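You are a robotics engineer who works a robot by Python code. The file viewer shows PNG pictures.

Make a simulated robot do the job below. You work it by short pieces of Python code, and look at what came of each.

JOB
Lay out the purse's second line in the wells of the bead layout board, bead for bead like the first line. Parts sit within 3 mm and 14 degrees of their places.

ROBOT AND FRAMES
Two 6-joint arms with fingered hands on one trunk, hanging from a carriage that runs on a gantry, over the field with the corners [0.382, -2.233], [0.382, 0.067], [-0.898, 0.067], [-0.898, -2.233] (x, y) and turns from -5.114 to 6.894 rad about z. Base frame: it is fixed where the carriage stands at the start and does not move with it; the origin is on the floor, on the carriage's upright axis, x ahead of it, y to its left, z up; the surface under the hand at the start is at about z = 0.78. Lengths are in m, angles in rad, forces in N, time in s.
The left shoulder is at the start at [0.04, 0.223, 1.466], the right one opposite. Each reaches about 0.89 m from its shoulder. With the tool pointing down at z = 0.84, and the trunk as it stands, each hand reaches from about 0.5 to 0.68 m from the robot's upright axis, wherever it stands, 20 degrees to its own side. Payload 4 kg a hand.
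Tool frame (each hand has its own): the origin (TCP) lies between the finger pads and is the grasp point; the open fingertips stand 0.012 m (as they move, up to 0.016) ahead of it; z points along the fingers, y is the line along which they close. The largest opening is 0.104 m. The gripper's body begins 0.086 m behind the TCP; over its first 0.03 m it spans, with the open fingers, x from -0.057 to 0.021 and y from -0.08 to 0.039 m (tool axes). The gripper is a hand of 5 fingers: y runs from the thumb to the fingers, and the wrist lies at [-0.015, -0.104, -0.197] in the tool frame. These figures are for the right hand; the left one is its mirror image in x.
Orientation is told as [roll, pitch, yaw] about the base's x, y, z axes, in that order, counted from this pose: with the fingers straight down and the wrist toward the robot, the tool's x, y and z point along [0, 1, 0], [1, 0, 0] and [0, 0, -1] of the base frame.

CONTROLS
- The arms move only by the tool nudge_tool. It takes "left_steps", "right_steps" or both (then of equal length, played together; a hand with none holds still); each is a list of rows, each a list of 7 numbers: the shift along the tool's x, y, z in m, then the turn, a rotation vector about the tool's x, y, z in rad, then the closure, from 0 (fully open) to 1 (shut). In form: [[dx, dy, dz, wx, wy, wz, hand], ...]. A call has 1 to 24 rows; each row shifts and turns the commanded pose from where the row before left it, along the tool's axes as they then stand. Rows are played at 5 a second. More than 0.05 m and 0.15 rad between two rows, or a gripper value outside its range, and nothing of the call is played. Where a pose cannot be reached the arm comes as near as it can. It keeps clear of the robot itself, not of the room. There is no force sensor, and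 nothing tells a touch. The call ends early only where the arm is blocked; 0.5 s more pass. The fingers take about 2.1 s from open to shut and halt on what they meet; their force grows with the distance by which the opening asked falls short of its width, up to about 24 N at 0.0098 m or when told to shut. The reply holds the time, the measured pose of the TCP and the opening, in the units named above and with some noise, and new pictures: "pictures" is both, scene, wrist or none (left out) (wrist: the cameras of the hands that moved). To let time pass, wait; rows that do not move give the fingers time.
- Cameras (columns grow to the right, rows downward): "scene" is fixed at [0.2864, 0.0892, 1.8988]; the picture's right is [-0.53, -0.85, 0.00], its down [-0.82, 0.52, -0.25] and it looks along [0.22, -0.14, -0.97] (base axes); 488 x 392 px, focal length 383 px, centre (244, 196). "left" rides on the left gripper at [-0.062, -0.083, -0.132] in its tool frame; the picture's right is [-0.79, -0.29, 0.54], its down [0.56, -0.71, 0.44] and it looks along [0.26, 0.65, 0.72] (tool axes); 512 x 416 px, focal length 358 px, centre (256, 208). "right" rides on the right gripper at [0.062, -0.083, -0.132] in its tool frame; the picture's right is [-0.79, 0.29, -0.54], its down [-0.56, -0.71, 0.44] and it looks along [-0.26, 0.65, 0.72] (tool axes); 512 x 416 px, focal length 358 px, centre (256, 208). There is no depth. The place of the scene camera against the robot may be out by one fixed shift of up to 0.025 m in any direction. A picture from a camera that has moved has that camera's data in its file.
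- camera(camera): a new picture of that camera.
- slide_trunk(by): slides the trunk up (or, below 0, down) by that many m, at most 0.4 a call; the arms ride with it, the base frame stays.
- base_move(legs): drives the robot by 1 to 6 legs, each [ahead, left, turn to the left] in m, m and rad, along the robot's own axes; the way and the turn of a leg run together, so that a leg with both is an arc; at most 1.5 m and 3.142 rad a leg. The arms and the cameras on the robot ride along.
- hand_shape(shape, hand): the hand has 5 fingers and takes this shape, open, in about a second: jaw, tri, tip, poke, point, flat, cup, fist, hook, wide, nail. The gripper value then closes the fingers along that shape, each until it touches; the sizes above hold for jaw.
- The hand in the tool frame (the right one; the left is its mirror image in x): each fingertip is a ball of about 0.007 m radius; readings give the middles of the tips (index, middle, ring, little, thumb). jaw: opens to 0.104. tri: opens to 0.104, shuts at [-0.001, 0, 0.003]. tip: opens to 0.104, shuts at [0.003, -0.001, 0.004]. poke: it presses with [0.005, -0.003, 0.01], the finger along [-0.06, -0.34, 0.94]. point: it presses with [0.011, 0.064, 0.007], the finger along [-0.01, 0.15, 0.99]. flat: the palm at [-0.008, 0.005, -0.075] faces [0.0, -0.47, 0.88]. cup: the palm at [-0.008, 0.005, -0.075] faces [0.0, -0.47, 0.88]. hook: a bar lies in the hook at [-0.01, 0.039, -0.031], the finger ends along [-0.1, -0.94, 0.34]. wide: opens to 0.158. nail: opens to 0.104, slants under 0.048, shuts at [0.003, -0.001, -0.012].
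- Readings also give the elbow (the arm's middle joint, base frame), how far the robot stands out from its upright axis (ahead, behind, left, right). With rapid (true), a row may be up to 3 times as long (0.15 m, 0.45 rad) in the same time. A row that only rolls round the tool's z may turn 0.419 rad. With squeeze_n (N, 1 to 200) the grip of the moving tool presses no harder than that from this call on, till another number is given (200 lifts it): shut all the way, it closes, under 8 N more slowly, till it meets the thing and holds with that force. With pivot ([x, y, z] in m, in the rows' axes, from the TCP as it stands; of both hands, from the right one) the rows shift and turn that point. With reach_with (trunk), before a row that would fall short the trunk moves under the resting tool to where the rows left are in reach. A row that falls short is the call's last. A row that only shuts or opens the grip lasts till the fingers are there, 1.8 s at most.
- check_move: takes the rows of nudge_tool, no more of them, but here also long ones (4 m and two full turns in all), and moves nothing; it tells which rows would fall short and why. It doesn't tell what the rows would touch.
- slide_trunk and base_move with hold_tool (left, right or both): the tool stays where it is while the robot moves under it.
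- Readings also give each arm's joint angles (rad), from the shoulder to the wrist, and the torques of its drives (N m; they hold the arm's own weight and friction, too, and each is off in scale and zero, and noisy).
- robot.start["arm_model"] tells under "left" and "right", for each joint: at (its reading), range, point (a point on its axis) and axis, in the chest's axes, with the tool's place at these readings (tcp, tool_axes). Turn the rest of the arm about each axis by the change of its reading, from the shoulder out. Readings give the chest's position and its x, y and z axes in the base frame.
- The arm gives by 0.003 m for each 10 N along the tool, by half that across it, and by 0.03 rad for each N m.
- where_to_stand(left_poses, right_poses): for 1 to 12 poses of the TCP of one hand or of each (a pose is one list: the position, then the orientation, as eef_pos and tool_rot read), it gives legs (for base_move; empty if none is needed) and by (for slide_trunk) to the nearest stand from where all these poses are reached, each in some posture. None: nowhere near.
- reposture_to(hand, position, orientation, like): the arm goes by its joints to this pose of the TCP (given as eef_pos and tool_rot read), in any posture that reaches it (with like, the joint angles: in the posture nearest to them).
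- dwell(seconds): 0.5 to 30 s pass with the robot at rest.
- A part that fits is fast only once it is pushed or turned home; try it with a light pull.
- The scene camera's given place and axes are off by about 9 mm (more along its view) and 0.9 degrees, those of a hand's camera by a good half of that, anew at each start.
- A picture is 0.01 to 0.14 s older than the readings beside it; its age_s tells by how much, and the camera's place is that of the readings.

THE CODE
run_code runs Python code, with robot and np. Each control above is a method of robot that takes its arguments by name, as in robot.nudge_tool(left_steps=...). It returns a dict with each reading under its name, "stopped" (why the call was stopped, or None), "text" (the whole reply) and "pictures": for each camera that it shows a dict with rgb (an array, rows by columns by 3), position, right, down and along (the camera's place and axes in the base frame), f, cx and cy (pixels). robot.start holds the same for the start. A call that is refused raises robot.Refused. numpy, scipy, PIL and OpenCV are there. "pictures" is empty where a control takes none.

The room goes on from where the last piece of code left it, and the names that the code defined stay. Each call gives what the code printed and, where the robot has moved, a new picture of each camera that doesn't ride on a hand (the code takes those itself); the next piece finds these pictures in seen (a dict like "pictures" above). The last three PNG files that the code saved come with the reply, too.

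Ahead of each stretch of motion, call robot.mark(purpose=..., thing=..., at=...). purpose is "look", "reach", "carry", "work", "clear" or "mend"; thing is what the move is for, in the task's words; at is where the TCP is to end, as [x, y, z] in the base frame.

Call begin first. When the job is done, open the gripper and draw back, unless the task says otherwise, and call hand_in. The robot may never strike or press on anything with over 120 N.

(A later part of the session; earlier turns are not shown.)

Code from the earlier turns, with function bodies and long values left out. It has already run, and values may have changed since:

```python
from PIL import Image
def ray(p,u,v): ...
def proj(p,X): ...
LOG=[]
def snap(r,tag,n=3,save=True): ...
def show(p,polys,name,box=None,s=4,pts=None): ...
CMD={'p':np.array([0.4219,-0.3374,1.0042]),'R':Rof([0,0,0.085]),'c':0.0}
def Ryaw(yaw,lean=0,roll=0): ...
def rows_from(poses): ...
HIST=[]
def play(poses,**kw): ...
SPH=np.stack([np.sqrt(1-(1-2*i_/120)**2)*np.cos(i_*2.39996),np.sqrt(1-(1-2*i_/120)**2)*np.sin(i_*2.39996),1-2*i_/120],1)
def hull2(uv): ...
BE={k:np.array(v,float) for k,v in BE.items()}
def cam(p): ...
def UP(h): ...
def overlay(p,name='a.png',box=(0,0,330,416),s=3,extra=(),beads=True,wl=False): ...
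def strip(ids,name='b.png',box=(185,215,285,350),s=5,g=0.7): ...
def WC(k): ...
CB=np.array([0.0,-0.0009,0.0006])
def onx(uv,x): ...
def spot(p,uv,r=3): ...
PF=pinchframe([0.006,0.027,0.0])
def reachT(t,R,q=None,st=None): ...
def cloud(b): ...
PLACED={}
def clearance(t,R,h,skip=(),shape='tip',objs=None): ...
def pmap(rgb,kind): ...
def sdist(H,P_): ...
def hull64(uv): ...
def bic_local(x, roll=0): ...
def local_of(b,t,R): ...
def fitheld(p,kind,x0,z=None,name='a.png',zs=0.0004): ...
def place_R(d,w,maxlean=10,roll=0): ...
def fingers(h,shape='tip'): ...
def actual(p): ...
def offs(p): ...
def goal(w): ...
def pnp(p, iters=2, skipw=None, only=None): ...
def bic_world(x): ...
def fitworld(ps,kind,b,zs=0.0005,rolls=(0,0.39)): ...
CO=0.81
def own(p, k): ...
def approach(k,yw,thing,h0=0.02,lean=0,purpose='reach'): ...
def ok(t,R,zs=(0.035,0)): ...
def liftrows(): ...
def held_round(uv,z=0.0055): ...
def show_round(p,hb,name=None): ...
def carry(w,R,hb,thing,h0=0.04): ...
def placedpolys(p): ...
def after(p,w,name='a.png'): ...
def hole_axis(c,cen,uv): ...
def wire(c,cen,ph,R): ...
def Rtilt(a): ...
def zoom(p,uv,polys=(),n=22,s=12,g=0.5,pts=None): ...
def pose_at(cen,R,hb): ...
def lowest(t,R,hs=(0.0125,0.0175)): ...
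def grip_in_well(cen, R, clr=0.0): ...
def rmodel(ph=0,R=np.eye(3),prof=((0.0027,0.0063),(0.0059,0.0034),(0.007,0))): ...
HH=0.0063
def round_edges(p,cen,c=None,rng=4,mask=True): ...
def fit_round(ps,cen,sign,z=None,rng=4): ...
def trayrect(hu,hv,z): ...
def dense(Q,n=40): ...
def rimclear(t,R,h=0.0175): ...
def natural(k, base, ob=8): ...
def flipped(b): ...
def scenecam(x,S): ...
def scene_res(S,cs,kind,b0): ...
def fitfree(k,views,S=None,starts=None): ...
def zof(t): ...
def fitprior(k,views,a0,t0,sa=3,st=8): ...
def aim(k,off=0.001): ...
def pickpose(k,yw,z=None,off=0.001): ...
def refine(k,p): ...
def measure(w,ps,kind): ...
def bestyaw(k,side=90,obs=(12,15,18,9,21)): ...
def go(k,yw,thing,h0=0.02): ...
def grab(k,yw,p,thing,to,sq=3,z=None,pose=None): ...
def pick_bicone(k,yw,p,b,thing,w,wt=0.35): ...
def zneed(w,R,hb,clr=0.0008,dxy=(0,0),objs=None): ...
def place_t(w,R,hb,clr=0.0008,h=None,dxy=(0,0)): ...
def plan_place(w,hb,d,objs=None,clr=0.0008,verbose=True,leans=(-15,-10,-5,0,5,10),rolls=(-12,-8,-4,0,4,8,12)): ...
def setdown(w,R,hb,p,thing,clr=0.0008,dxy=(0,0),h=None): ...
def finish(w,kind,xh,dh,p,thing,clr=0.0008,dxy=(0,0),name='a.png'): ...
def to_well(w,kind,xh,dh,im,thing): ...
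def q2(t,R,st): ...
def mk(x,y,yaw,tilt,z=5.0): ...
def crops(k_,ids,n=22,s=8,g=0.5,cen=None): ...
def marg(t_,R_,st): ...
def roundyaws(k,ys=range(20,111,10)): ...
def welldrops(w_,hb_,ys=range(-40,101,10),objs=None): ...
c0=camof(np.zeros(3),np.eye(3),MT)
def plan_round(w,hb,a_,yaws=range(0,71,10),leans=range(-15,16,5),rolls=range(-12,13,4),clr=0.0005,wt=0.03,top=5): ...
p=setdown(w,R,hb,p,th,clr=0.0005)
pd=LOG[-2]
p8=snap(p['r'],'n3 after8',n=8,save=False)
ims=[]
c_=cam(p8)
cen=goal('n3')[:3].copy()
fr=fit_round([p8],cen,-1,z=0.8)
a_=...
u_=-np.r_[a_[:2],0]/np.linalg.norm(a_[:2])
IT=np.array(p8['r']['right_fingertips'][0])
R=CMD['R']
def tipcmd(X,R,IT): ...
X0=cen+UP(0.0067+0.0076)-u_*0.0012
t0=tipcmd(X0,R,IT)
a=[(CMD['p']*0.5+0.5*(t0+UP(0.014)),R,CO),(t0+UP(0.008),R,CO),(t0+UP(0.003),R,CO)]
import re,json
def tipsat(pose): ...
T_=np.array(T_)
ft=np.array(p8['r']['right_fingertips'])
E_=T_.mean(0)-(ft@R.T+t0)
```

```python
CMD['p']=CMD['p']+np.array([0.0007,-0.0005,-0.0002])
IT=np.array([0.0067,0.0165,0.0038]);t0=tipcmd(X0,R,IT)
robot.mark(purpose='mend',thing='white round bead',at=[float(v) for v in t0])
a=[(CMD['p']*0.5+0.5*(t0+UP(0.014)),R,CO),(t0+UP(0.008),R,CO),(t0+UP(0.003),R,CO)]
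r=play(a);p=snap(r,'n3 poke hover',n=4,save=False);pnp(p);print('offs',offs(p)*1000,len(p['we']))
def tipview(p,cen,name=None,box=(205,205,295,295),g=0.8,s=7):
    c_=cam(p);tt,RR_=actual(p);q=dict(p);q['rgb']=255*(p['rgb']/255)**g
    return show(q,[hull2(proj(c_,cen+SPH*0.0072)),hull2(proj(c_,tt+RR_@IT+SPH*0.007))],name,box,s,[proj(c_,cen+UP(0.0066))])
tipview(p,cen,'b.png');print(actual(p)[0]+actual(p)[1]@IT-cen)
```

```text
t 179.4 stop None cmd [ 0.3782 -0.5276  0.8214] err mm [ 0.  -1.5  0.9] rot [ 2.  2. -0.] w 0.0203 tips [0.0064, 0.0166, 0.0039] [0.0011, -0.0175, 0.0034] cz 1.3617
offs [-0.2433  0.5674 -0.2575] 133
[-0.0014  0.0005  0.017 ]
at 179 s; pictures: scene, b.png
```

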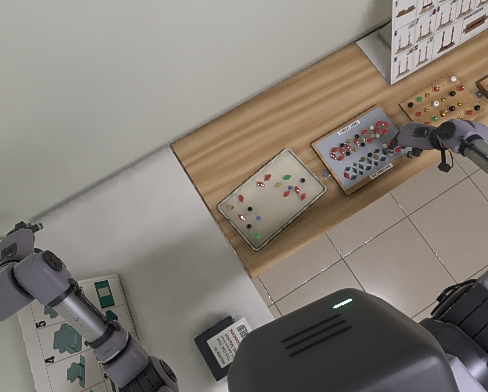

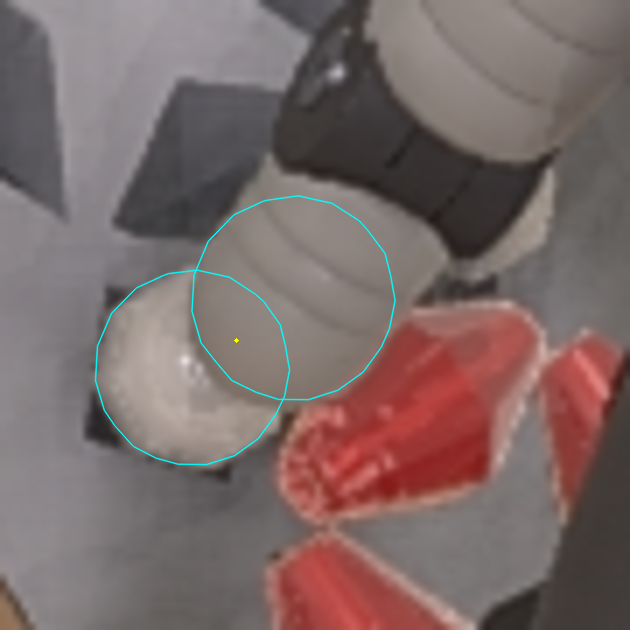

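```python
t1=t0-offs(p)*0.8-UP(0.0008);t2=t1+u_*0.0022
r=play([(t1+UP(0.001),R,CO),(t1,R,CO)]);pa=snap(r,'n3 touch',n=2,save=False)
r=play([(t1+u_*0.0011,R,CO),(t2,R,CO),(t2,R,CO)]);pb=snap(r,'n3 drag',n=2,save=False)
robot.mark(purpose='clear',thing='white round bead',at=[float(v) for v in t2+UP(0.022)])
r=play([(t2+UP(0.003),R,CO),(t2+UP(0.011),R,CO),(t2+UP(0.022),R,CO)]);p=snap(r,'n3 fixed',n=6,save=False)
for pp in(pa,pb,p):pnp(pp);print(actual(pp)[0]+actual(pp)[1]@IT-cen,pp['r']['right_joint torques'])
def holeview(pp,w_,cen=None,n=22,s=10,g=None):
    c_=cam(pp);cen=goal(w_)[:3] if cen is None else cen;uv=proj(c_,cen);print(w_,'origin',int(uv[0])-n,int(uv[1])-n)
    an=np.arange(24)*np.pi/12;a=np.radians(14)
    cone=proj(c_,cen+HH*np.stack([np.sin(a)*np.cos(an),np.sin(a)*np.sin(an),np.cos(a)*np.ones(24)],1))
    return zoom(pp,uv,[hull2(proj(c_,cen+SPH*0.0072)),cone],n=n,s=s,g=g or(1.0 if w_ in('f3','n3') else 0.5),pts=[proj(c_,cen+UP(HH))])
Image.fromarray(np.hstack([holeview(pa,'n3'),holeview(pb,'n3'),holeview(p,'n3'),holeview(p,'f2')])).save('b.png')
```

```text
t 180.1 stop None cmd [ 0.3784 -0.5281  0.8179] err mm [-0.2 -1.2  0.5] rot [ 2. -0. -0.] w 0.0203 tips [0.0076, 0.0154, 0.0044] [0.0011, -0.0175, 0.0034] cz 1.3617
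t 180.8 stop None cmd [ 0.3806 -0.5279  0.8179] err mm [-0.1 -1.   1.7] rot [ 2.  2. -0.] w 0.0192 tips [0.0071, 0.0138, 0.0044] [0.0003, -0.0186, 0.0035] cz 1.3616
t 181.8 stop None cmd [ 0.3806 -0.5279  0.8399] err mm [ 0.2  0.3 -1.2] rot [ 2.  2. -1.] w 0.0214 tips [0.0075, 0.0176, 0.0041] [0.0003, -0.0186, 0.0035] cz 1.3616
[-0.0007 -0.0006  0.0142] [3.71, 14.29, 0.76, 1.14, -0.44, 0.39, 0.01]
[ 0.0011 -0.0005  0.0144] [4.78, 14.3, 1.13, 1.64, -0.3, 0.48, 0.06]
[ 0.0018 -0.      0.0343] [5.54, 15.34, 1.0, 0.7, -0.17, 0.25, -0.05]
n3 origin 211 232
n3 origin 208 234
n3 origin 190 246
f2 origin 181 144
at 182 s; pictures: scene, b.png
```

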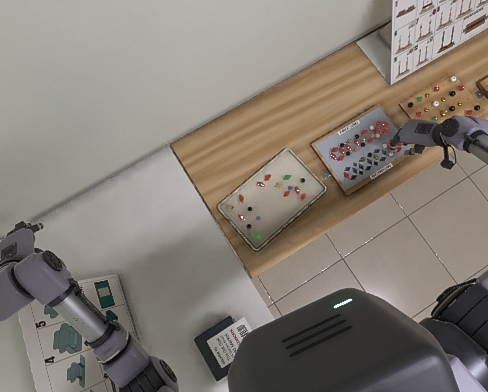

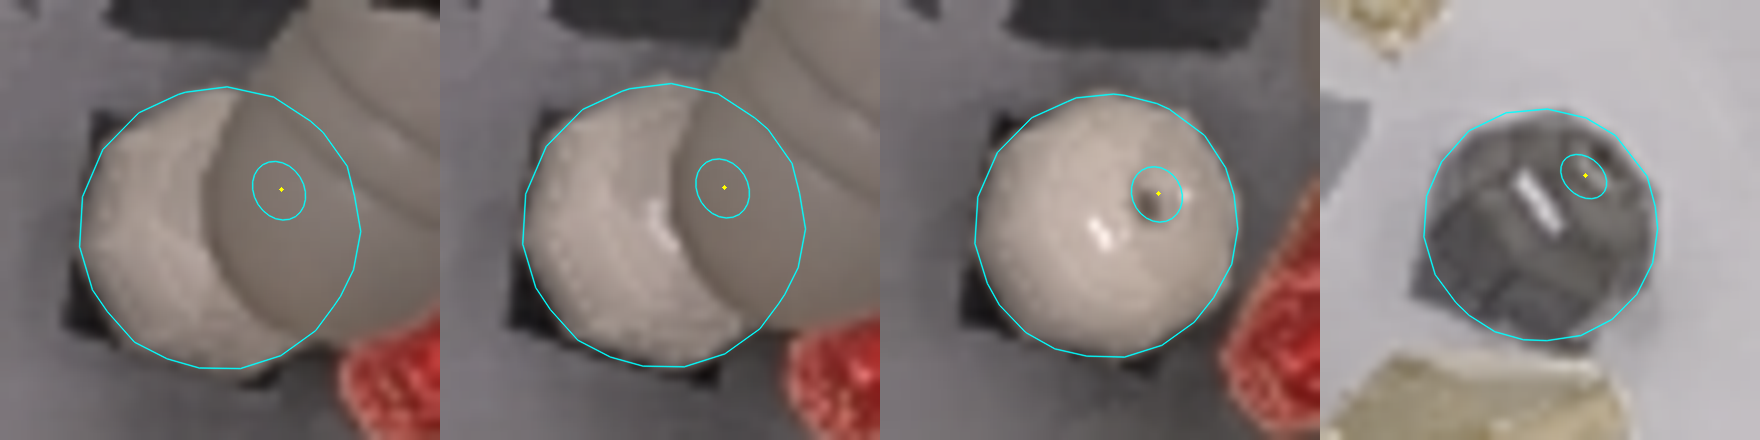

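```python
roundyaws('K1',range(40,121,10));roundyaws('K2',range(50,121,10))
```

```text
K1 40 (np.float64(6.0), 'R1') 39.8 ok
K1 50 (np.float64(9.0), 'R1') 42.0 ok
K1 60 (np.float64(12.3), 'R1') 41.1 ok
K1 70 (np.float64(9.5), 'R6') 38.7 ok
K1 80 (np.float64(6.6), 'R6') 37.0 ok
K1 90 (np.float64(4.0), 'R6') 35.9 ok
K1 100 (np.float64(2.4), 'R6') 35.5 ok
K1 110 (np.float64(2.5), 'R6') 35.7 ok
K1 120 (np.float64(4.1), 'R6') 36.7 ok
K2 50 (np.float64(6.6), 'R6') 9.6 row 1: the arm would meet the robot's body| 0.021 m
K2 60 (np.float64(9.9), 'R6') 7.2 row 1: the arm would meet the robot's body| 0.004 m
K2 70 (np.float64(8.8), 'B1') 5.3 ok
K2 80 (np.float64(6.0), 'B1') 3.6 ok
K2 90 (np.float64(3.5), 'B1') 2.6 ok
K2 100 (np.float64(2.0), 'B1') 2.5 ok
K2 110 (np.float64(1.7), 'B1') 3.0 ok
K2 120 (np.float64(2.9), 'B1') 3.6 ok
at 182 s; pictures: scene
```

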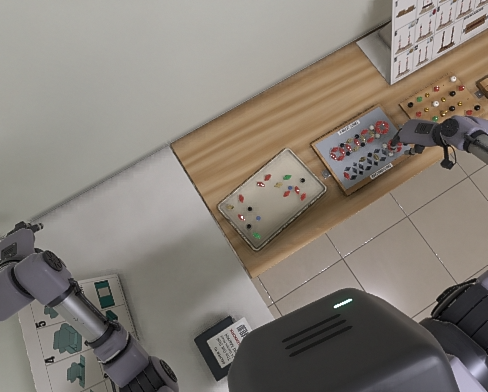

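```python
def goround(k,yw,th):
    p=approach(k,yw,th)
    uv=proj(cam(p),BE[k]);im0=zoom(p,uv,[hull2(proj(cam(p),BE[k]+SPH*0.0072))],n=30,s=9,g=0.6,pts=[proj(cam(p),BE[k]+UP(HH))])
    print('fit',fit_round([p],BE[k],1,z=BE[k][2]),BE[k])
    Image.fromarray(np.hstack([im0,overlay(p,None,box=(60,130,330,400),s=2)])).save('b.png');return p
k='K1';th='black round bead';w='n2';yw=60
p=goround(k,yw,th)
```

```text
t 186.3 stop None cmd [ 0.4766 -0.0558  0.8193] err mm [-1.4 -0.3  0. ] rot [ 1. -1. -1.] w 0.0214 tips [0.0075, 0.0176, 0.0041] [0.0002, -0.0168, 0.0028] cz 1.3616
offs [-0.7  0.4  0.2] n 3 own None None clear (np.float64(12.3), 'R1')
fit (array([ 0.4739, -0.0559,  0.7908,  0.0068]), 1) [ 0.4739 -0.056   0.7908]
at 186 s; pictures: scene, b.png
```

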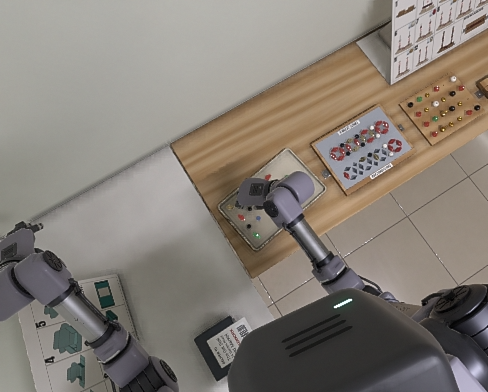

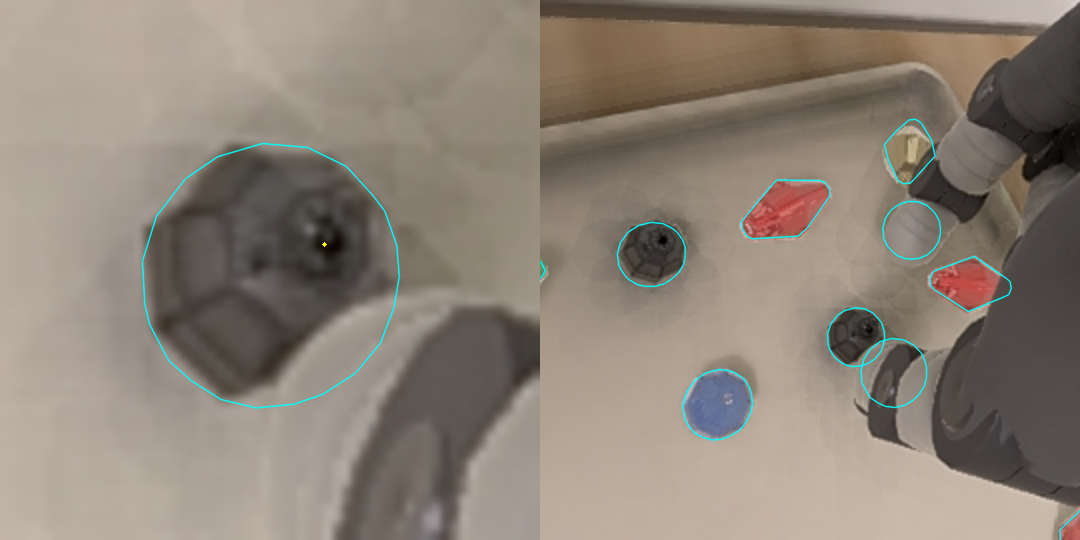

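```python
q,p=grab(k,yw,p,th,w,sq=4)
strip((-3,-2,-1),box=(205,235,285,335),s=7,g=0.55)
```

```text
t 187.1 stop None cmd [ 0.4772 -0.0561  0.7952] err mm [ 0.1 -0.3  0.4] rot [ 1. -1. -1.] w 0.0214 tips [0.0075, 0.0176, 0.0041] [0.0002, -0.0168, 0.0028] cz 1.3617
elbow 7.93 7.87
t 188.2 stop None cmd [ 0.4772 -0.0561  0.7952] err mm [-0.1  0.2  0.6] rot [ 1. -1. -1.] w 0.0099 tips [0.0063, 0.0104, 0.0052] [0.0005, -0.0129, 0.0026] cz 1.3616
t 189.2 stop None cmd [ 0.4772 -0.0561  0.8132] err mm [-0.8 -0.3 -0.1] rot [ 0. -1. -1.] w 0.0078 tips [0.006, 0.0092, 0.0039] [-0.0012, -0.0129, 0.0027] cz 1.3616
at 189 s; pictures: scene, b.png
```

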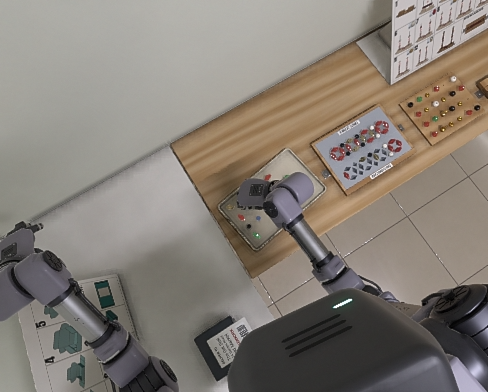

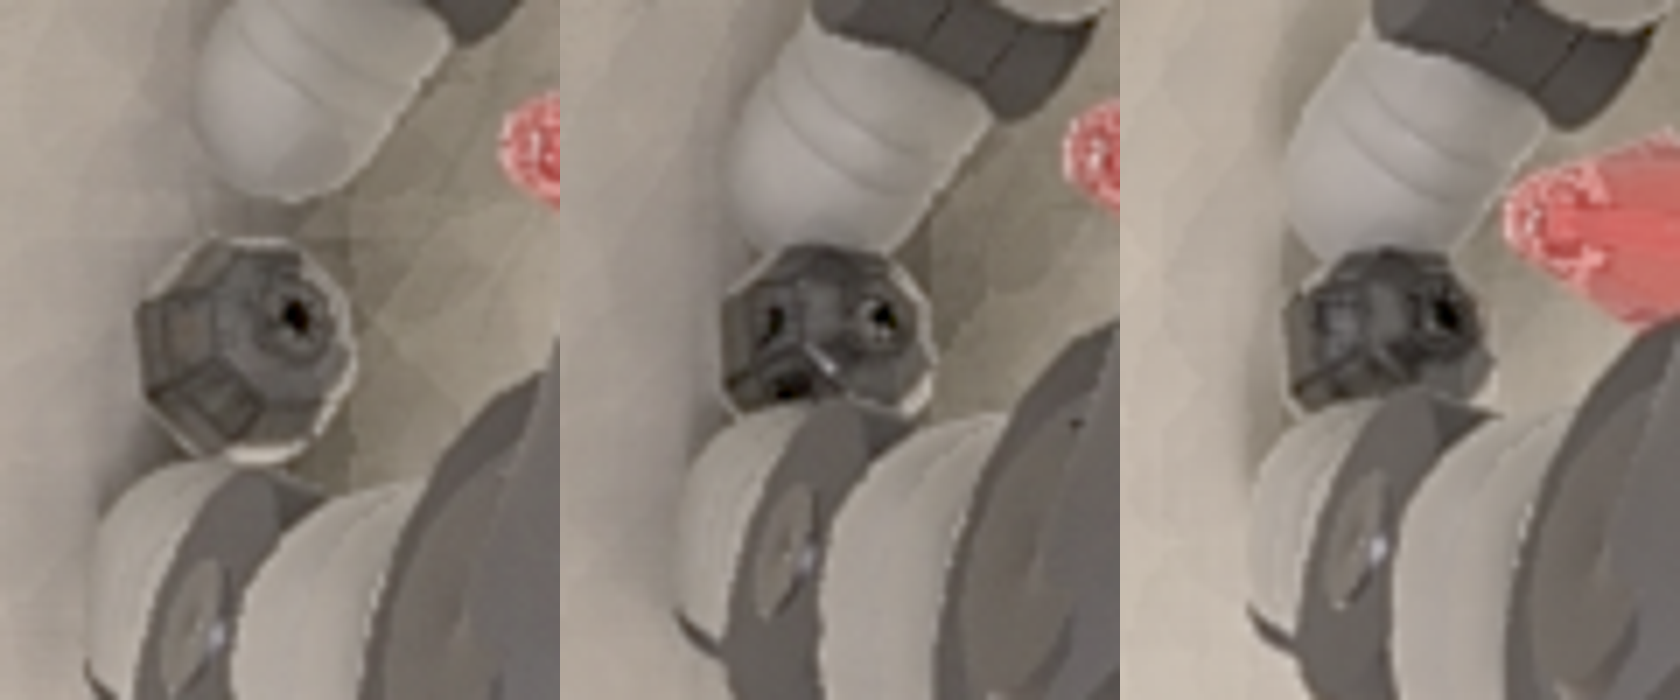

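```python
hb=held_round((243.0,285.8),0.0055);print(hb)
R=Ryaw(55)@PF.T
im1=show_round(p,hb)
p=carry(w,R,hb,th)
Image.fromarray(np.hstack([im1,show_round(p,hb),holeview(p,'f2',n=20,s=16)])).save('b.png')
```

```text
[ 0.0012 -0.0013  0.0055]
place [ 0.3921 -0.4577  0.8085] drop 3.6
t 193.3 stop None cmd [ 0.3921 -0.4577  0.8245] err mm [ 1.3 -0.6  0.6] rot [0. 0. 8.] w 0.0083 tips [0.006, 0.0092, 0.0039] [0.0004, -0.0127, 0.0032] cz 1.3616
offs [ 0.4  0.6 -0. ] 1 100
f2 origin 249 260
at 193 s; pictures: scene, b.png
```

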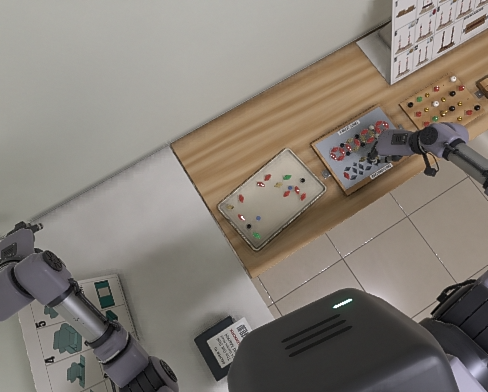

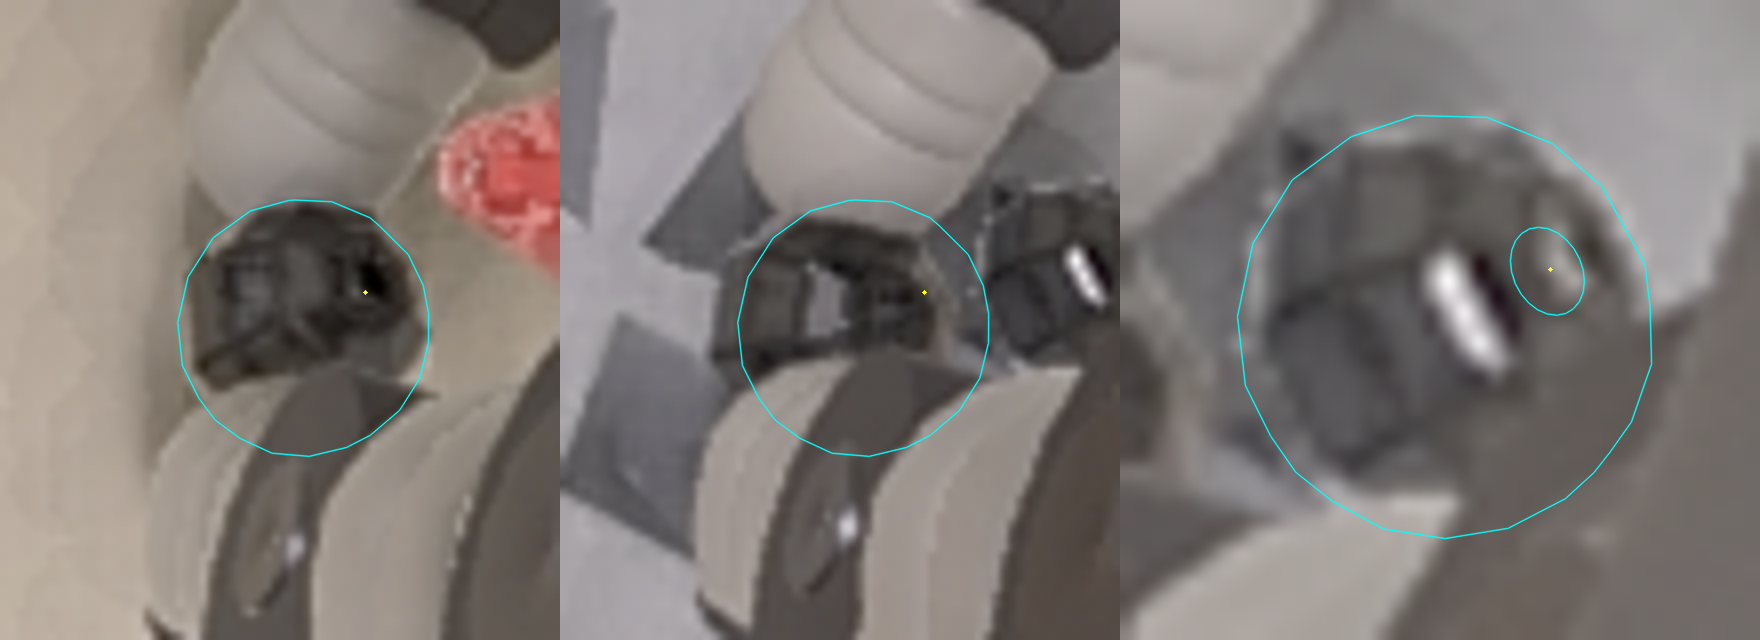

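```python
hb=held_round((237.8,286.6),0.009);print(hb)
t=WC(w)+UP(0.0047)-R@hb-CB-offs(p)*0.8;print(t)
r=play([(t+UP(0.005),R,1.0),(t,R,1.0)]);snap(r,w+' down',n=1,save=False)
robot.mark(purpose='clear',thing=th,at=[float(v) for v in t+UP(0.03)])
r=play([(t,R,CO),(t,R,CO),(t+UP(0.006),R,CO),(t+UP(0.018),R,CO),(t+UP(0.03),R,CO)]);p=snap(r,w+' after',n=6,save=False)
PLACED[w]=goal(w);pnp(p);pnp(LOG[-2])
Image.fromarray(np.hstack([holeview(LOG[-2],'n2',s=12),holeview(p,'n2',s=12),holeview(p,'f2',s=12)])).save('b.png')
```

```text
[ 0.002  -0.0011  0.009 ]
[ 0.3922 -0.4589  0.8092]
t 194.2 stop None cmd [ 0.3922 -0.4589  0.8092] err mm [-1.  -1.1 -0. ] rot [0. 0. 8.] w 0.0083 tips [0.006, 0.0092, 0.0039] [0.0004, -0.0127, 0.0032] cz 1.3617
t 196.7 stop None cmd [ 0.3922 -0.4589  0.8392] err mm [-0.3 -1.6 -1.3] rot [-1.  1.  6.] w 0.017 tips [0.007, 0.0162, 0.0053] [-0.0003, -0.0174, 0.0031] cz 1.3616
n2 origin 216 263
n2 origin 187 279
f2 origin 233 261
at 197 s; pictures: scene, b.png
```

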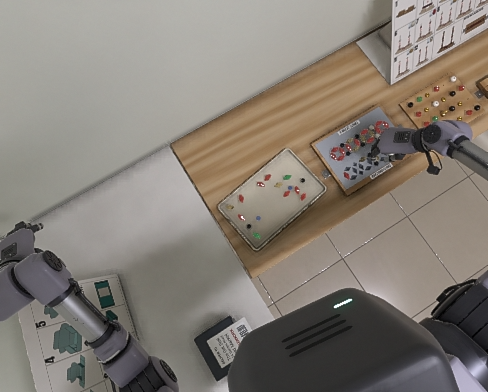

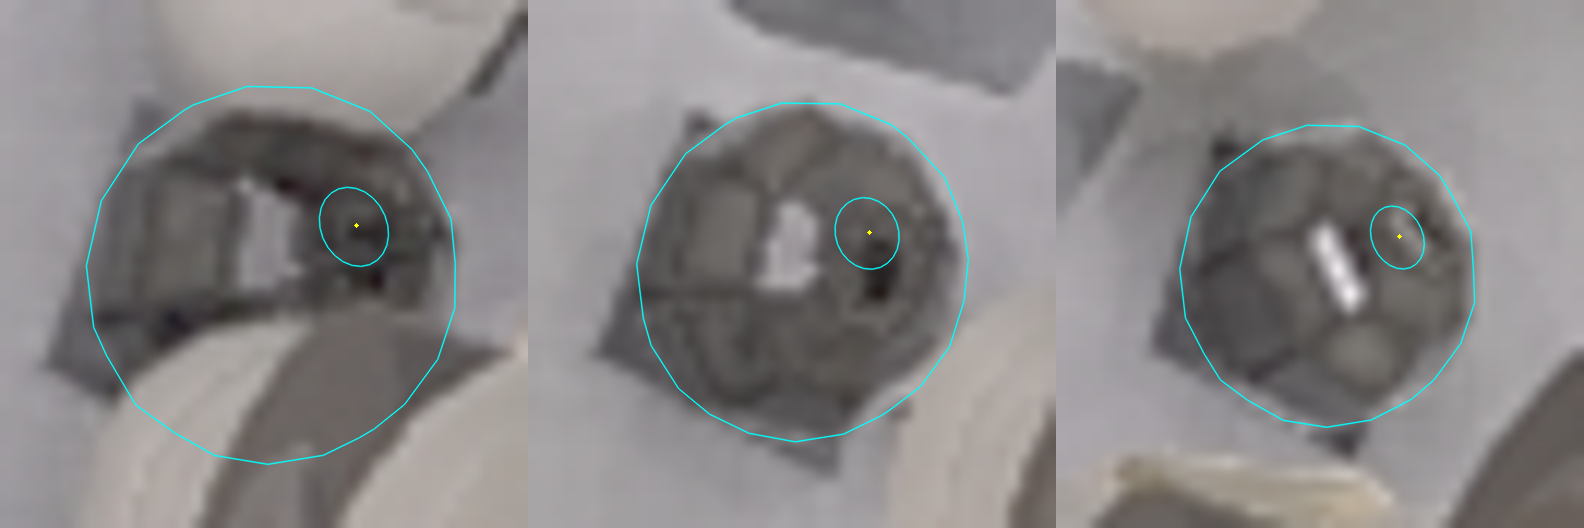

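```python
p16=snap(p['r'],'n2 after16',n=20,save=False);pnp(p16);print(offs(p16)*1000)
def darkview(pp,cen,n=18,s=14,lo=5,hi=95,ann=True):
    c_=cam(pp);uv=proj(c_,cen);u0,v0=int(uv[0])-n,int(uv[1])-n;print('origin',u0,v0,'s',s)
    q=dict(pp);q['rgb']=255*np.clip((pp['rgb']-lo)/(hi-lo),0,1)**0.8
    an=np.arange(24)*np.pi/12;a=np.radians(14)
    cone=proj(c_,cen+HH*np.stack([np.sin(a)*np.cos(an),np.sin(a)*np.sin(an),np.cos(a)*np.ones(24)],1))
    return show(q,[hull2(proj(c_,cen+SPH*0.0069)),cone] if ann else [],None,(u0,v0,u0+2*n,v0+2*n),s,[proj(c_,cen+UP(HH))] if ann else None)
i1=[i for i,pp in enumerate(LOG) if pp['tag']=='K1 hover'][-1];i2=[i for i,pp in enumerate(LOG) if pp['tag']=='F2 after'][-1]
L=[(p16,goal('n2')),(p16,goal('f2')),(LOG[i2],goal('f2')),(LOG[i1],BE['K1'])]
Image.fromarray(np.vstack([np.hstack([darkview(pp,cc_,s=12,ann=an_) for pp,cc_ in L]) for an_ in(False,True)])).save('b.png')
```

```text
[-0.0356  0.1007 -1.3931]
origin 191 283 s 12
origin 237 265 s 12
origin 232 282 s 12
origin 200 280 s 12
origin 191 283 s 12
origin 237 265 s 12
origin 232 282 s 12
origin 200 280 s 12
at 197 s; pictures: b.png
```

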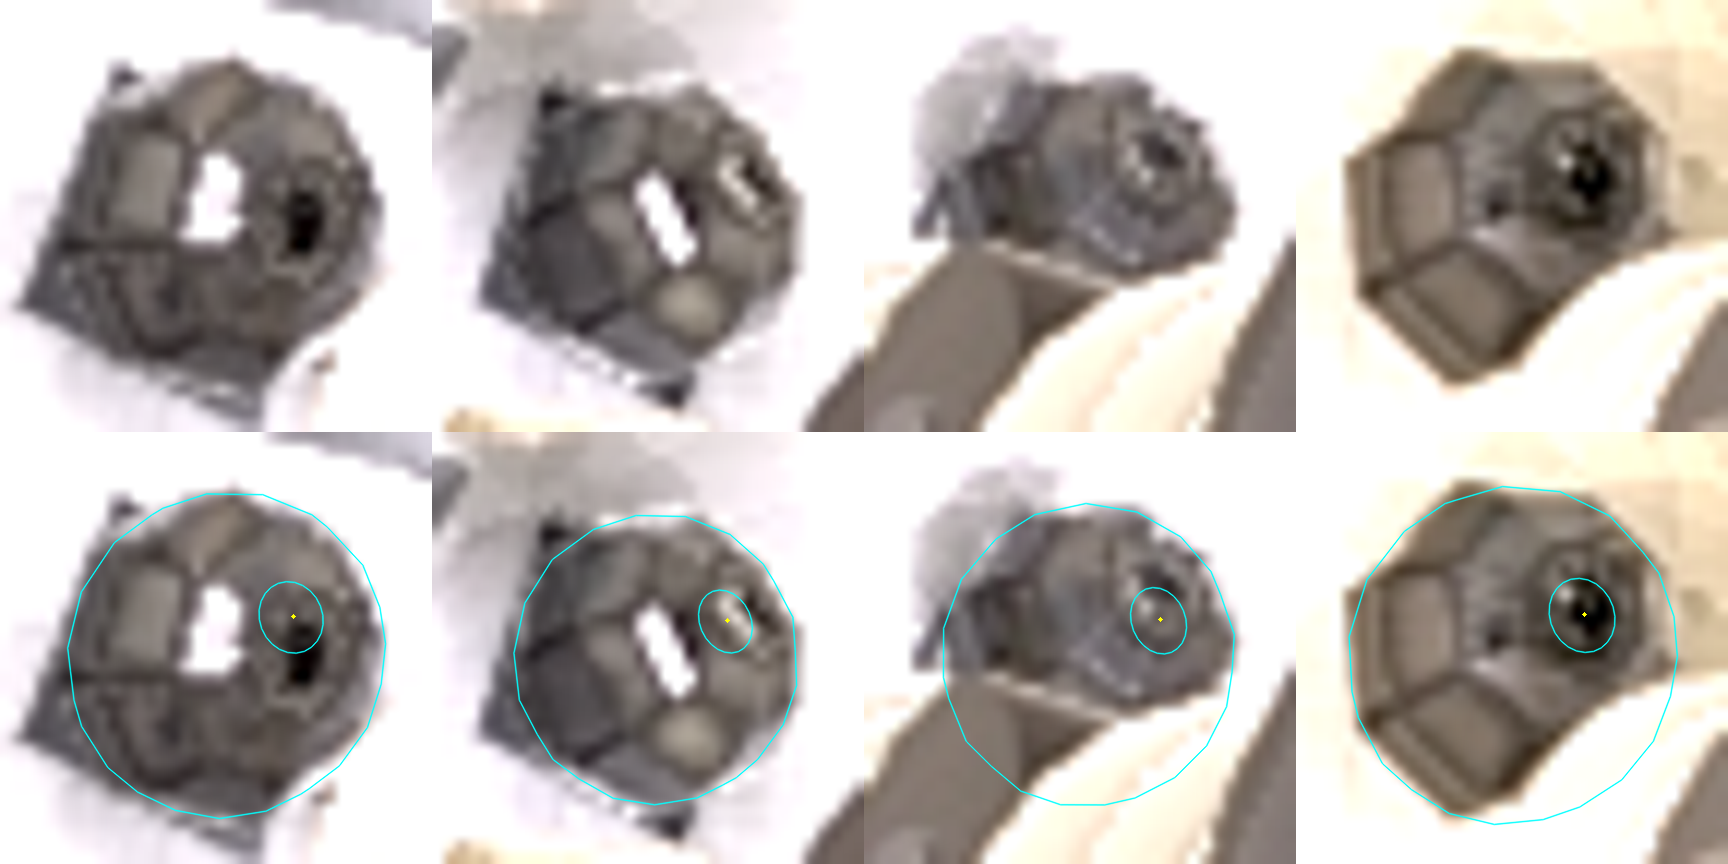

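```python
def lean_of(pp,cen,uv):
    a_=hole_axis(cam(pp),cen,uv);print('lean',np.degrees(np.arccos(a_[2])).round(1),'toward',np.degrees(np.arctan2(a_[1],a_[0])).round(0));return a_
an2=lean_of(p16,goal('n2'),(216.3-0.2,301.5+0.15))
af1=lean_of(p16,goal('f2'),(237+(750-432)/12-0.3,265+15.0));af2=lean_of(LOG[i2],goal('f2'),(232+(1158-864)/12-0.3,282+155/12))
af=(af1+af2)/2
def strokeplan(w_,a_,R,cen=None):
    cen=goal(w_)[:3] if cen is None else cen;u_=-np.r_[a_[:2],0]/np.linalg.norm(a_[:2]);dist=np.degrees(np.arccos(a_[2]/np.linalg.norm(a_)))/12*0.0021
    t0=tipcmd(cen+UP(0.0067+0.0076)-u_*dist/2,R,IT)
    print(w_,t0,'dist',round(dist*1000,1),[clearance(t_-UP(0.001),R,0.0175,[w_]+list(BE)) for t_ in(t0,t0+u_*dist)],ok(t0,R,(0.02,0)));return t0,u_,dist
R=CMD['R'];S1=strokeplan('n2',an2,R);S2=strokeplan('f2',af,R)
```

```text
lean 15.3 toward -97.0
lean 12.4 toward 3.0
lean 14.3 toward -4.0
n2 [ 0.3825 -0.4751  0.8175] dist 2.7 [(np.float64(7.0), 'C5'), (np.float64(8.7), 'C5')] ok
f2 [ 0.4158 -0.4738  0.8175] dist 2.3 [(np.float64(7.3), 'C5'), (np.float64(7.9), 'C5')] ok
at 197 s; pictures: scene
```

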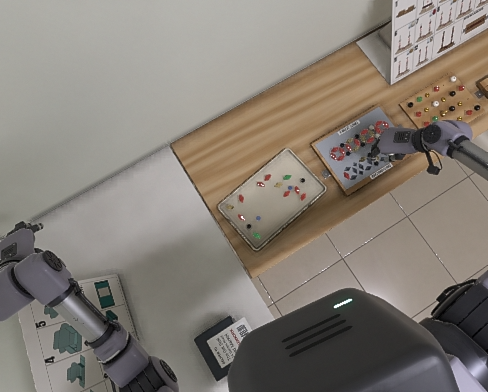

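```python
def stroke(S,R,thing,press=0.001,up=0.010,tag='stroke'):
    t0,u_,dist=S
    robot.mark(purpose='mend',thing=thing,at=[float(v) for v in t0+u_*dist])
    a=[(CMD['p']*0.5+0.5*t0+UP(max(0.0,0.5*(t0[2]+0.022-CMD['p'][2]))*0.6+0.004),R,CO),(t0+UP(0.008),R,CO),(t0+UP(0.003),R,CO)]
    r=play(a);p=snap(r,tag+' hover',n=3,save=False);pnp(p);print('offs',(offs(p)*1000).round(1),len(p['we']))
    t1=t0-offs(p)*0.8-UP(press);t2=t1+u_*dist
    r=play([(t1+UP(0.001),R,CO),(t1,R,CO),(t1,R,CO),(t1+u_*dist/2,R,CO),(t2,R,CO),(t2,R,CO)]);pb=snap(r,tag+' drag',n=2,save=False);pnp(pb);print('offs',(offs(pb)*1000).round(1))
    return t2
t2=stroke(S1,R,'black round bead',tag='n2')
t0,u_,dist=S2
# on to f2: rise off n2 first
robot.mark(purpose='mend',thing='black round bead',at=[float(v) for v in t0])
r=play([(t2+UP(0.003),R,CO),(t2*0.85+t0*0.15+UP(0.009),R,CO),(t2*0.4+t0*0.6+UP(0.012),R,CO),(t0+UP(0.008),R,CO),(t0+UP(0.003),R,CO)])
p=snap(r,'f2 poke hover',n=8,save=False);pnp(p);print('offs',(offs(p)*1000).round(1),len(p['we']))
Image.fromarray(np.hstack([darkview(p,goal('n2'),s=14,ann=False),darkview(p,goal('n2'),s=14),tipview(p,goal('f2'),box=(205,215,277,287),s=7)])).save('b.png')
```

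```text
t 197.7 stop None cmd [ 0.3825 -0.4751  0.8205] err mm [-0.3 -0.6 -0.4] rot [0. 0. 8.] w 0.017 tips [0.007, 0.0162, 0.0053] [-0.0003, -0.0174, 0.0031] cz 1.3617
offs [-0.2  0.6 -0.8] 91
t 199.0 stop None cmd [ 0.383  -0.473   0.8172] err mm [ 0.3 -1.4  1.1] rot [0. 0. 6.] w 0.0205 tips [0.0074, 0.0156, 0.0029] [-0.0003, -0.0174, 0.0031] cz 1.3617
offs [ 0.  -0.2  0.2]
t 200.6 stop None cmd [ 0.4158 -0.4738  0.8205] err mm [-1.  -1.3 -0.7] rot [-1.  1.  8.] w 0.0192 tips [0.0069, 0.0153, 0.0039] [-0.0003, -0.0174, 0.0031] cz 1.3616
offs [-0.3  0.4 -1.2] 114
origin 155 259 s 14
origin 155 259 s 14
at 201 s; pictures: scene, b.png
```

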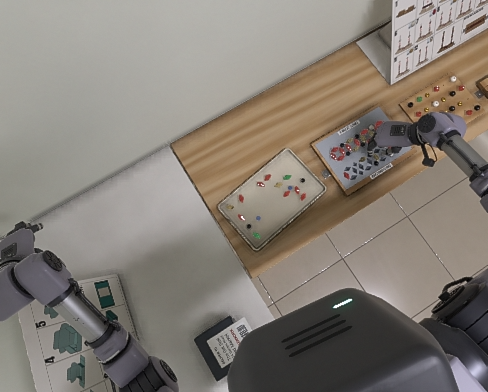

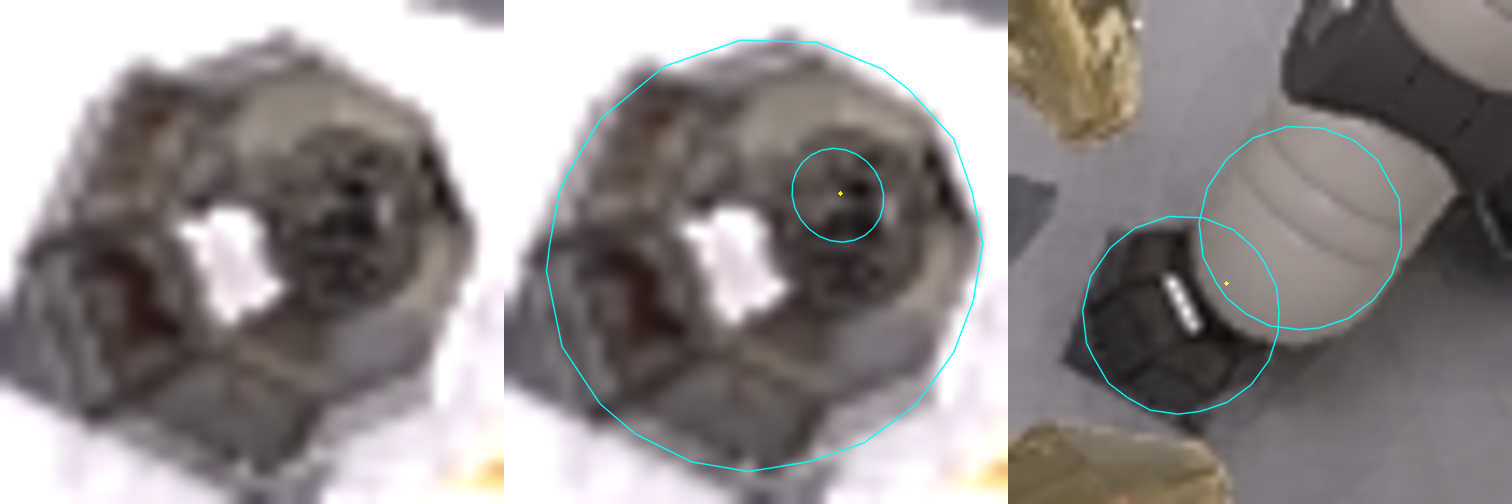

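```python
t1=t0-offs(p)*0.8-UP(0.0011);t2=t1+u_*dist
r=play([(t1+UP(0.001),R,CO),(t1,R,CO),(t1,R,CO),(t1+u_*dist/2,R,CO),(t2,R,CO),(t2,R,CO)]);pb=snap(r,'f2 drag',n=2,save=False);pnp(pb);print('offs',(offs(pb)*1000).round(1))
robot.mark(purpose='clear',thing='black round bead',at=[float(v) for v in t2+np.array([0,0.008,0.024])])
r=play([(t2+UP(0.003),R,CO),(t2+np.array([0,0.002,0.012]),R,CO),(t2+np.array([0,0.008,0.024]),R,CO)]);p=snap(r,'f2 fixed',n=12,save=False);pnp(p)
Image.fromarray(np.hstack([darkview(p,goal('f2'),s=12,ann=False),darkview(p,goal('f2'),s=12),darkview(p,goal('n2'),s=12,ann=False),darkview(p,goal('n2'),s=12)])).save('b.png')
```

```text
t 202.0 stop None cmd [ 0.4138 -0.4741  0.8174] err mm [ 0.9 -1.5  1.8] rot [-0. -3.  8.] w 0.0208 tips [0.0071, 0.0175, 0.0041] [-0.0003, -0.0174, 0.0031] cz 1.3616
offs [0.7 0.  0.4]
t 203.1 stop None cmd [ 0.4138 -0.4661  0.8414] err mm [-1.4 -0.8  0.2] rot [-3.  0.  8.] w 0.0197 tips [0.007, 0.0161, 0.0036] [-0.0003, -0.0174, 0.0031] cz 1.3616
origin 202 265 s 12
origin 202 265 s 12
origin 149 284 s 12
origin 149 284 s 12
at 203 s; pictures: scene, b.png
```

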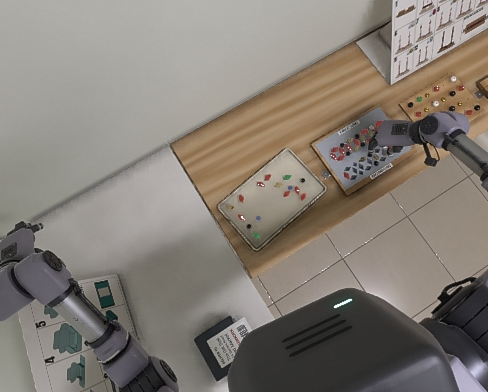

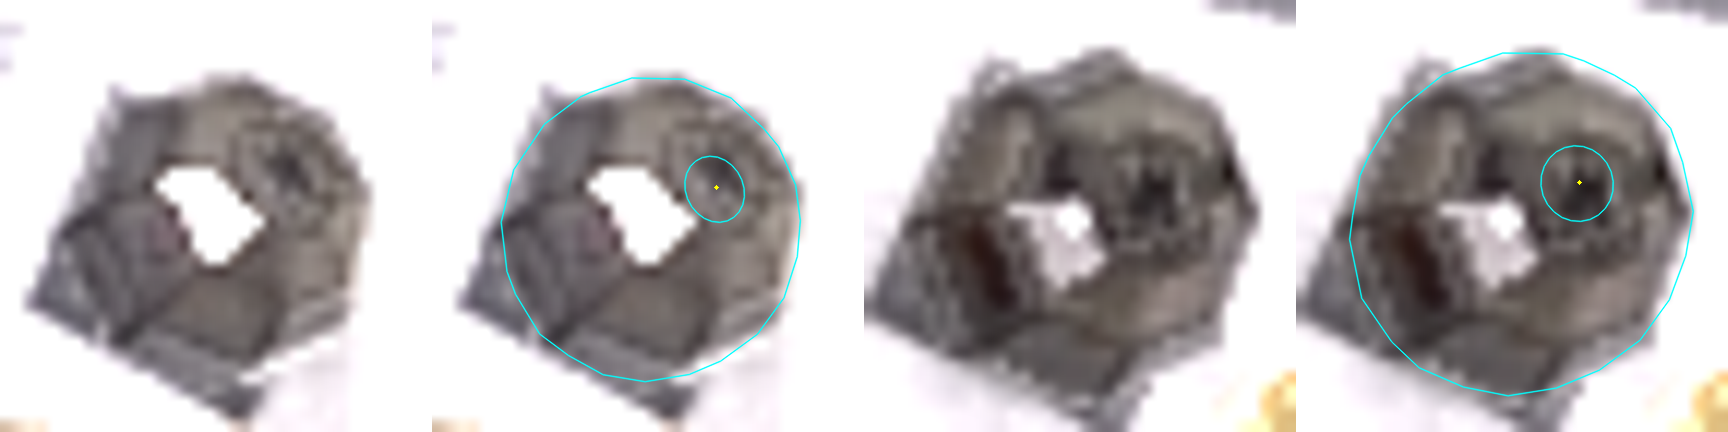

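```python
k='K2';th='black round bead';w='f1';yw=74
p=goround(k,yw,th)
```

```text
t 207.2 stop None cmd [ 0.4326 -0.0253  0.8193] err mm [0.7 0.8 0.2] rot [ 2.  2. -1.] w 0.0197 tips [0.007, 0.0161, 0.0036] [-0.0003, -0.0174, 0.0031] cz 1.3616
offs [-1.1  0.8 -0.3] n 1 own None None clear (np.float64(7.6), 'B1')
fit (array([ 0.4298, -0.0259,  0.7909,  0.0064]), 1) [ 0.4297 -0.0262  0.7909]
at 207 s; pictures: scene, b.png
```

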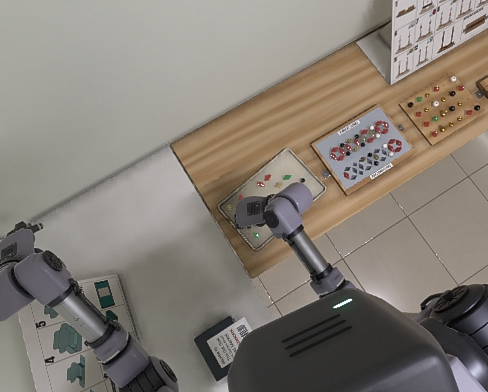

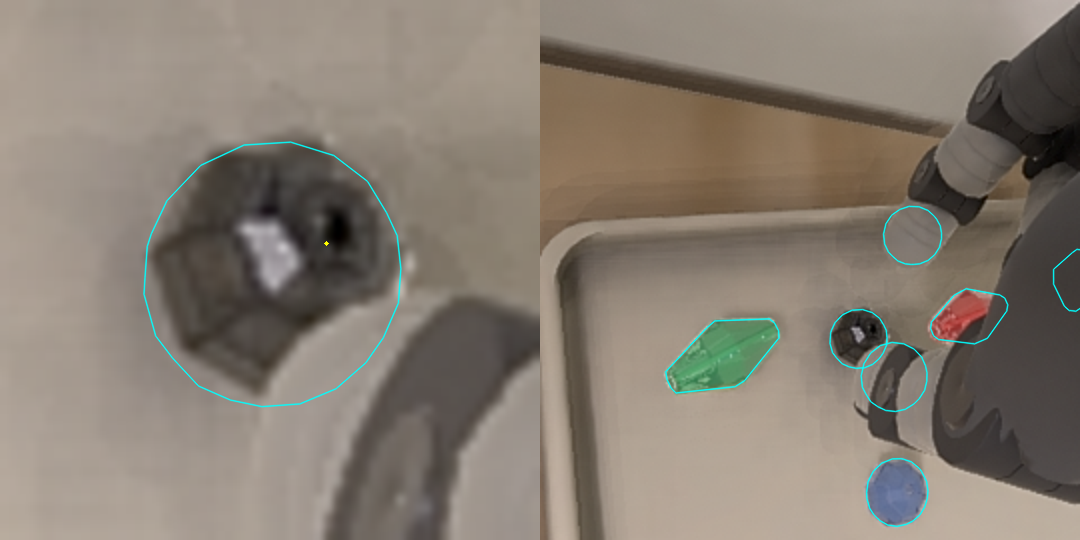

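```python
c_=cam(p); uv=proj(c_,BE[k])+[0.7,-0.9]; o_,d_=ray(c_,*uv); X=o_+d_*(BE[k][2]-o_[2])/d_[2]; print((X-BE[k])*1000); BE[k]=X
q,p=grab(k,yw,p,th,w,sq=4,z=0.7949)
strip((-3,-2,-1),box=(205,235,285,335),s=7,g=0.55)
```

```text
[0.4413 0.4556 0.    ]
t 208.0 stop None cmd [ 0.4339 -0.0254  0.7951] err mm [-0.3  0.4  1.1] rot [ 2.  2. -1.] w 0.0197 tips [0.007, 0.0161, 0.0036] [-0.0003, -0.0174, 0.0031] cz 1.3617
elbow 7.04 7.78
t 209.4 stop None cmd [ 0.4339 -0.0254  0.7951] err mm [-0.3  0.6  0.7] rot [ 4.  1. -1.] w 0.0113 tips [0.0057, 0.0113, 0.0041] [-0.0013, -0.0133, 0.0026] cz 1.3616
t 210.4 stop None cmd [ 0.4339 -0.0254  0.8131] err mm [-0.1  0.1  0.2] rot [ 4.  1. -1.] w 0.011 tips [0.0057, 0.0113, 0.0041] [0.0, -0.0127, 0.0026] cz 1.3616
at 210 s; pictures: scene, b.png
```

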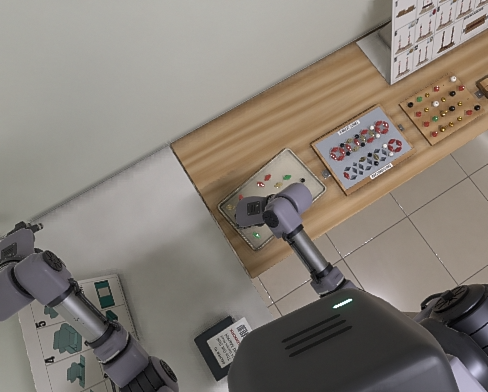

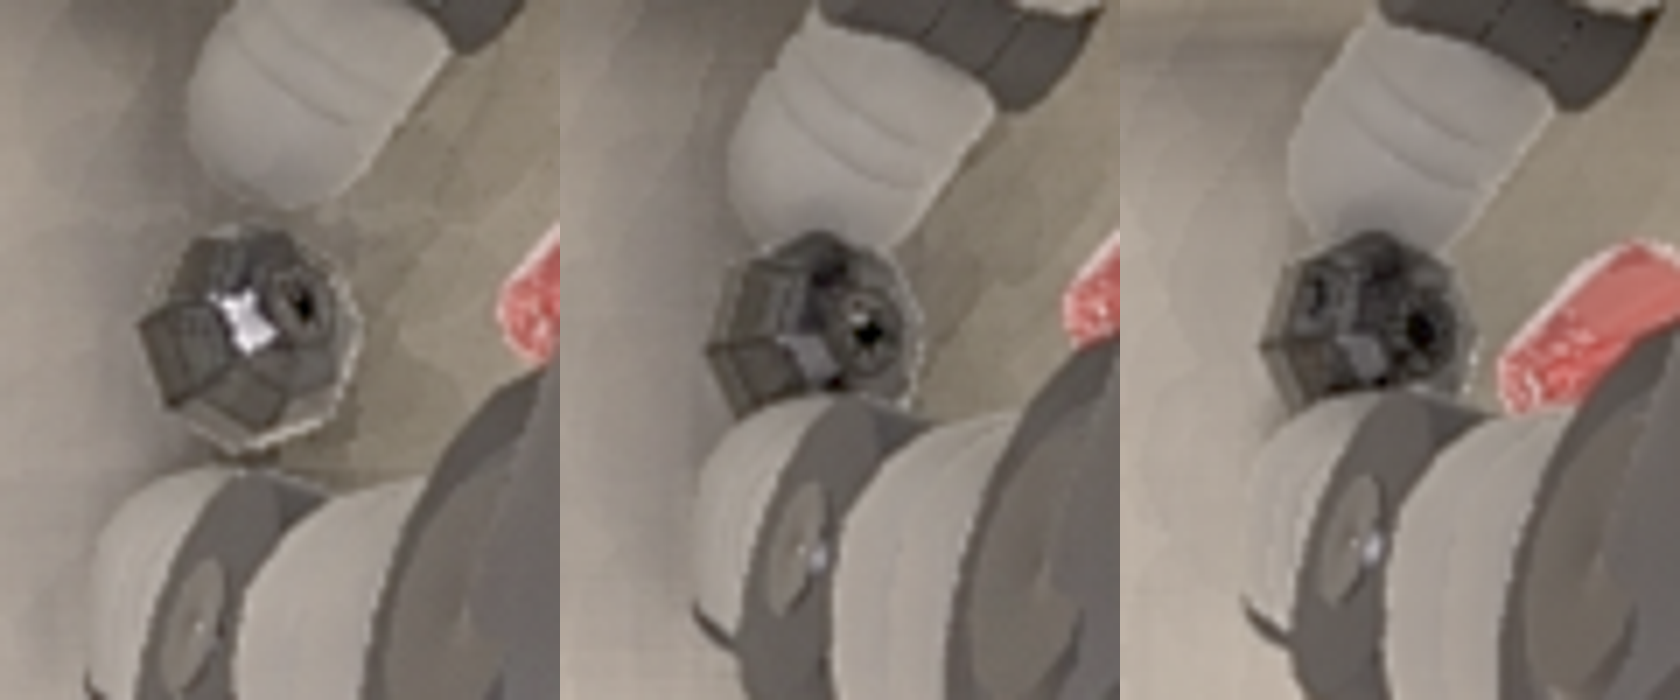

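```python
hb=held_round((240.1,283.6),0.0055);a_=hole_axis(c0,hb,(247.6,282.0));print(hb,a_)
R=plan_round(w,hb+[0,0,0.001],a_,yaws=range(20,56,10),top=3)
im1=show_round(p,hb)
p=carry(w,R,hb,th,h0=0.035)
Image.fromarray(np.hstack([im1,show_round(p,hb)])).save('b.png')
strip((-2,-1),'a.png',box=(215,255,265,315),s=12,g=0.5)
```

```text
[ 0.0029 -0.0012  0.0055] [-0.0914 -0.1491 -0.9846]
[50.0, -5.0, 4.0, 5.8, 3.9] 0.076
[50.0, 0.0, 4.0, 6.4, 3.8] 0.08
[50.0, -5.0, 0.0, 9.7, 2.5] 0.068
place [ 0.4249 -0.4027  0.8103] drop 5.2
t 214.1 stop None cmd [ 0.4249 -0.4027  0.8263] err mm [ 0.5 -1.7  0.2] rot [-1.  3. -1.] w 0.011 tips [0.0057, 0.0113, 0.0041] [0.0, -0.0127, 0.0026] cz 1.3617
offs [ 0.6  0.3 -0.5] 1 91
at 214 s; pictures: scene, b.png, a.png
```

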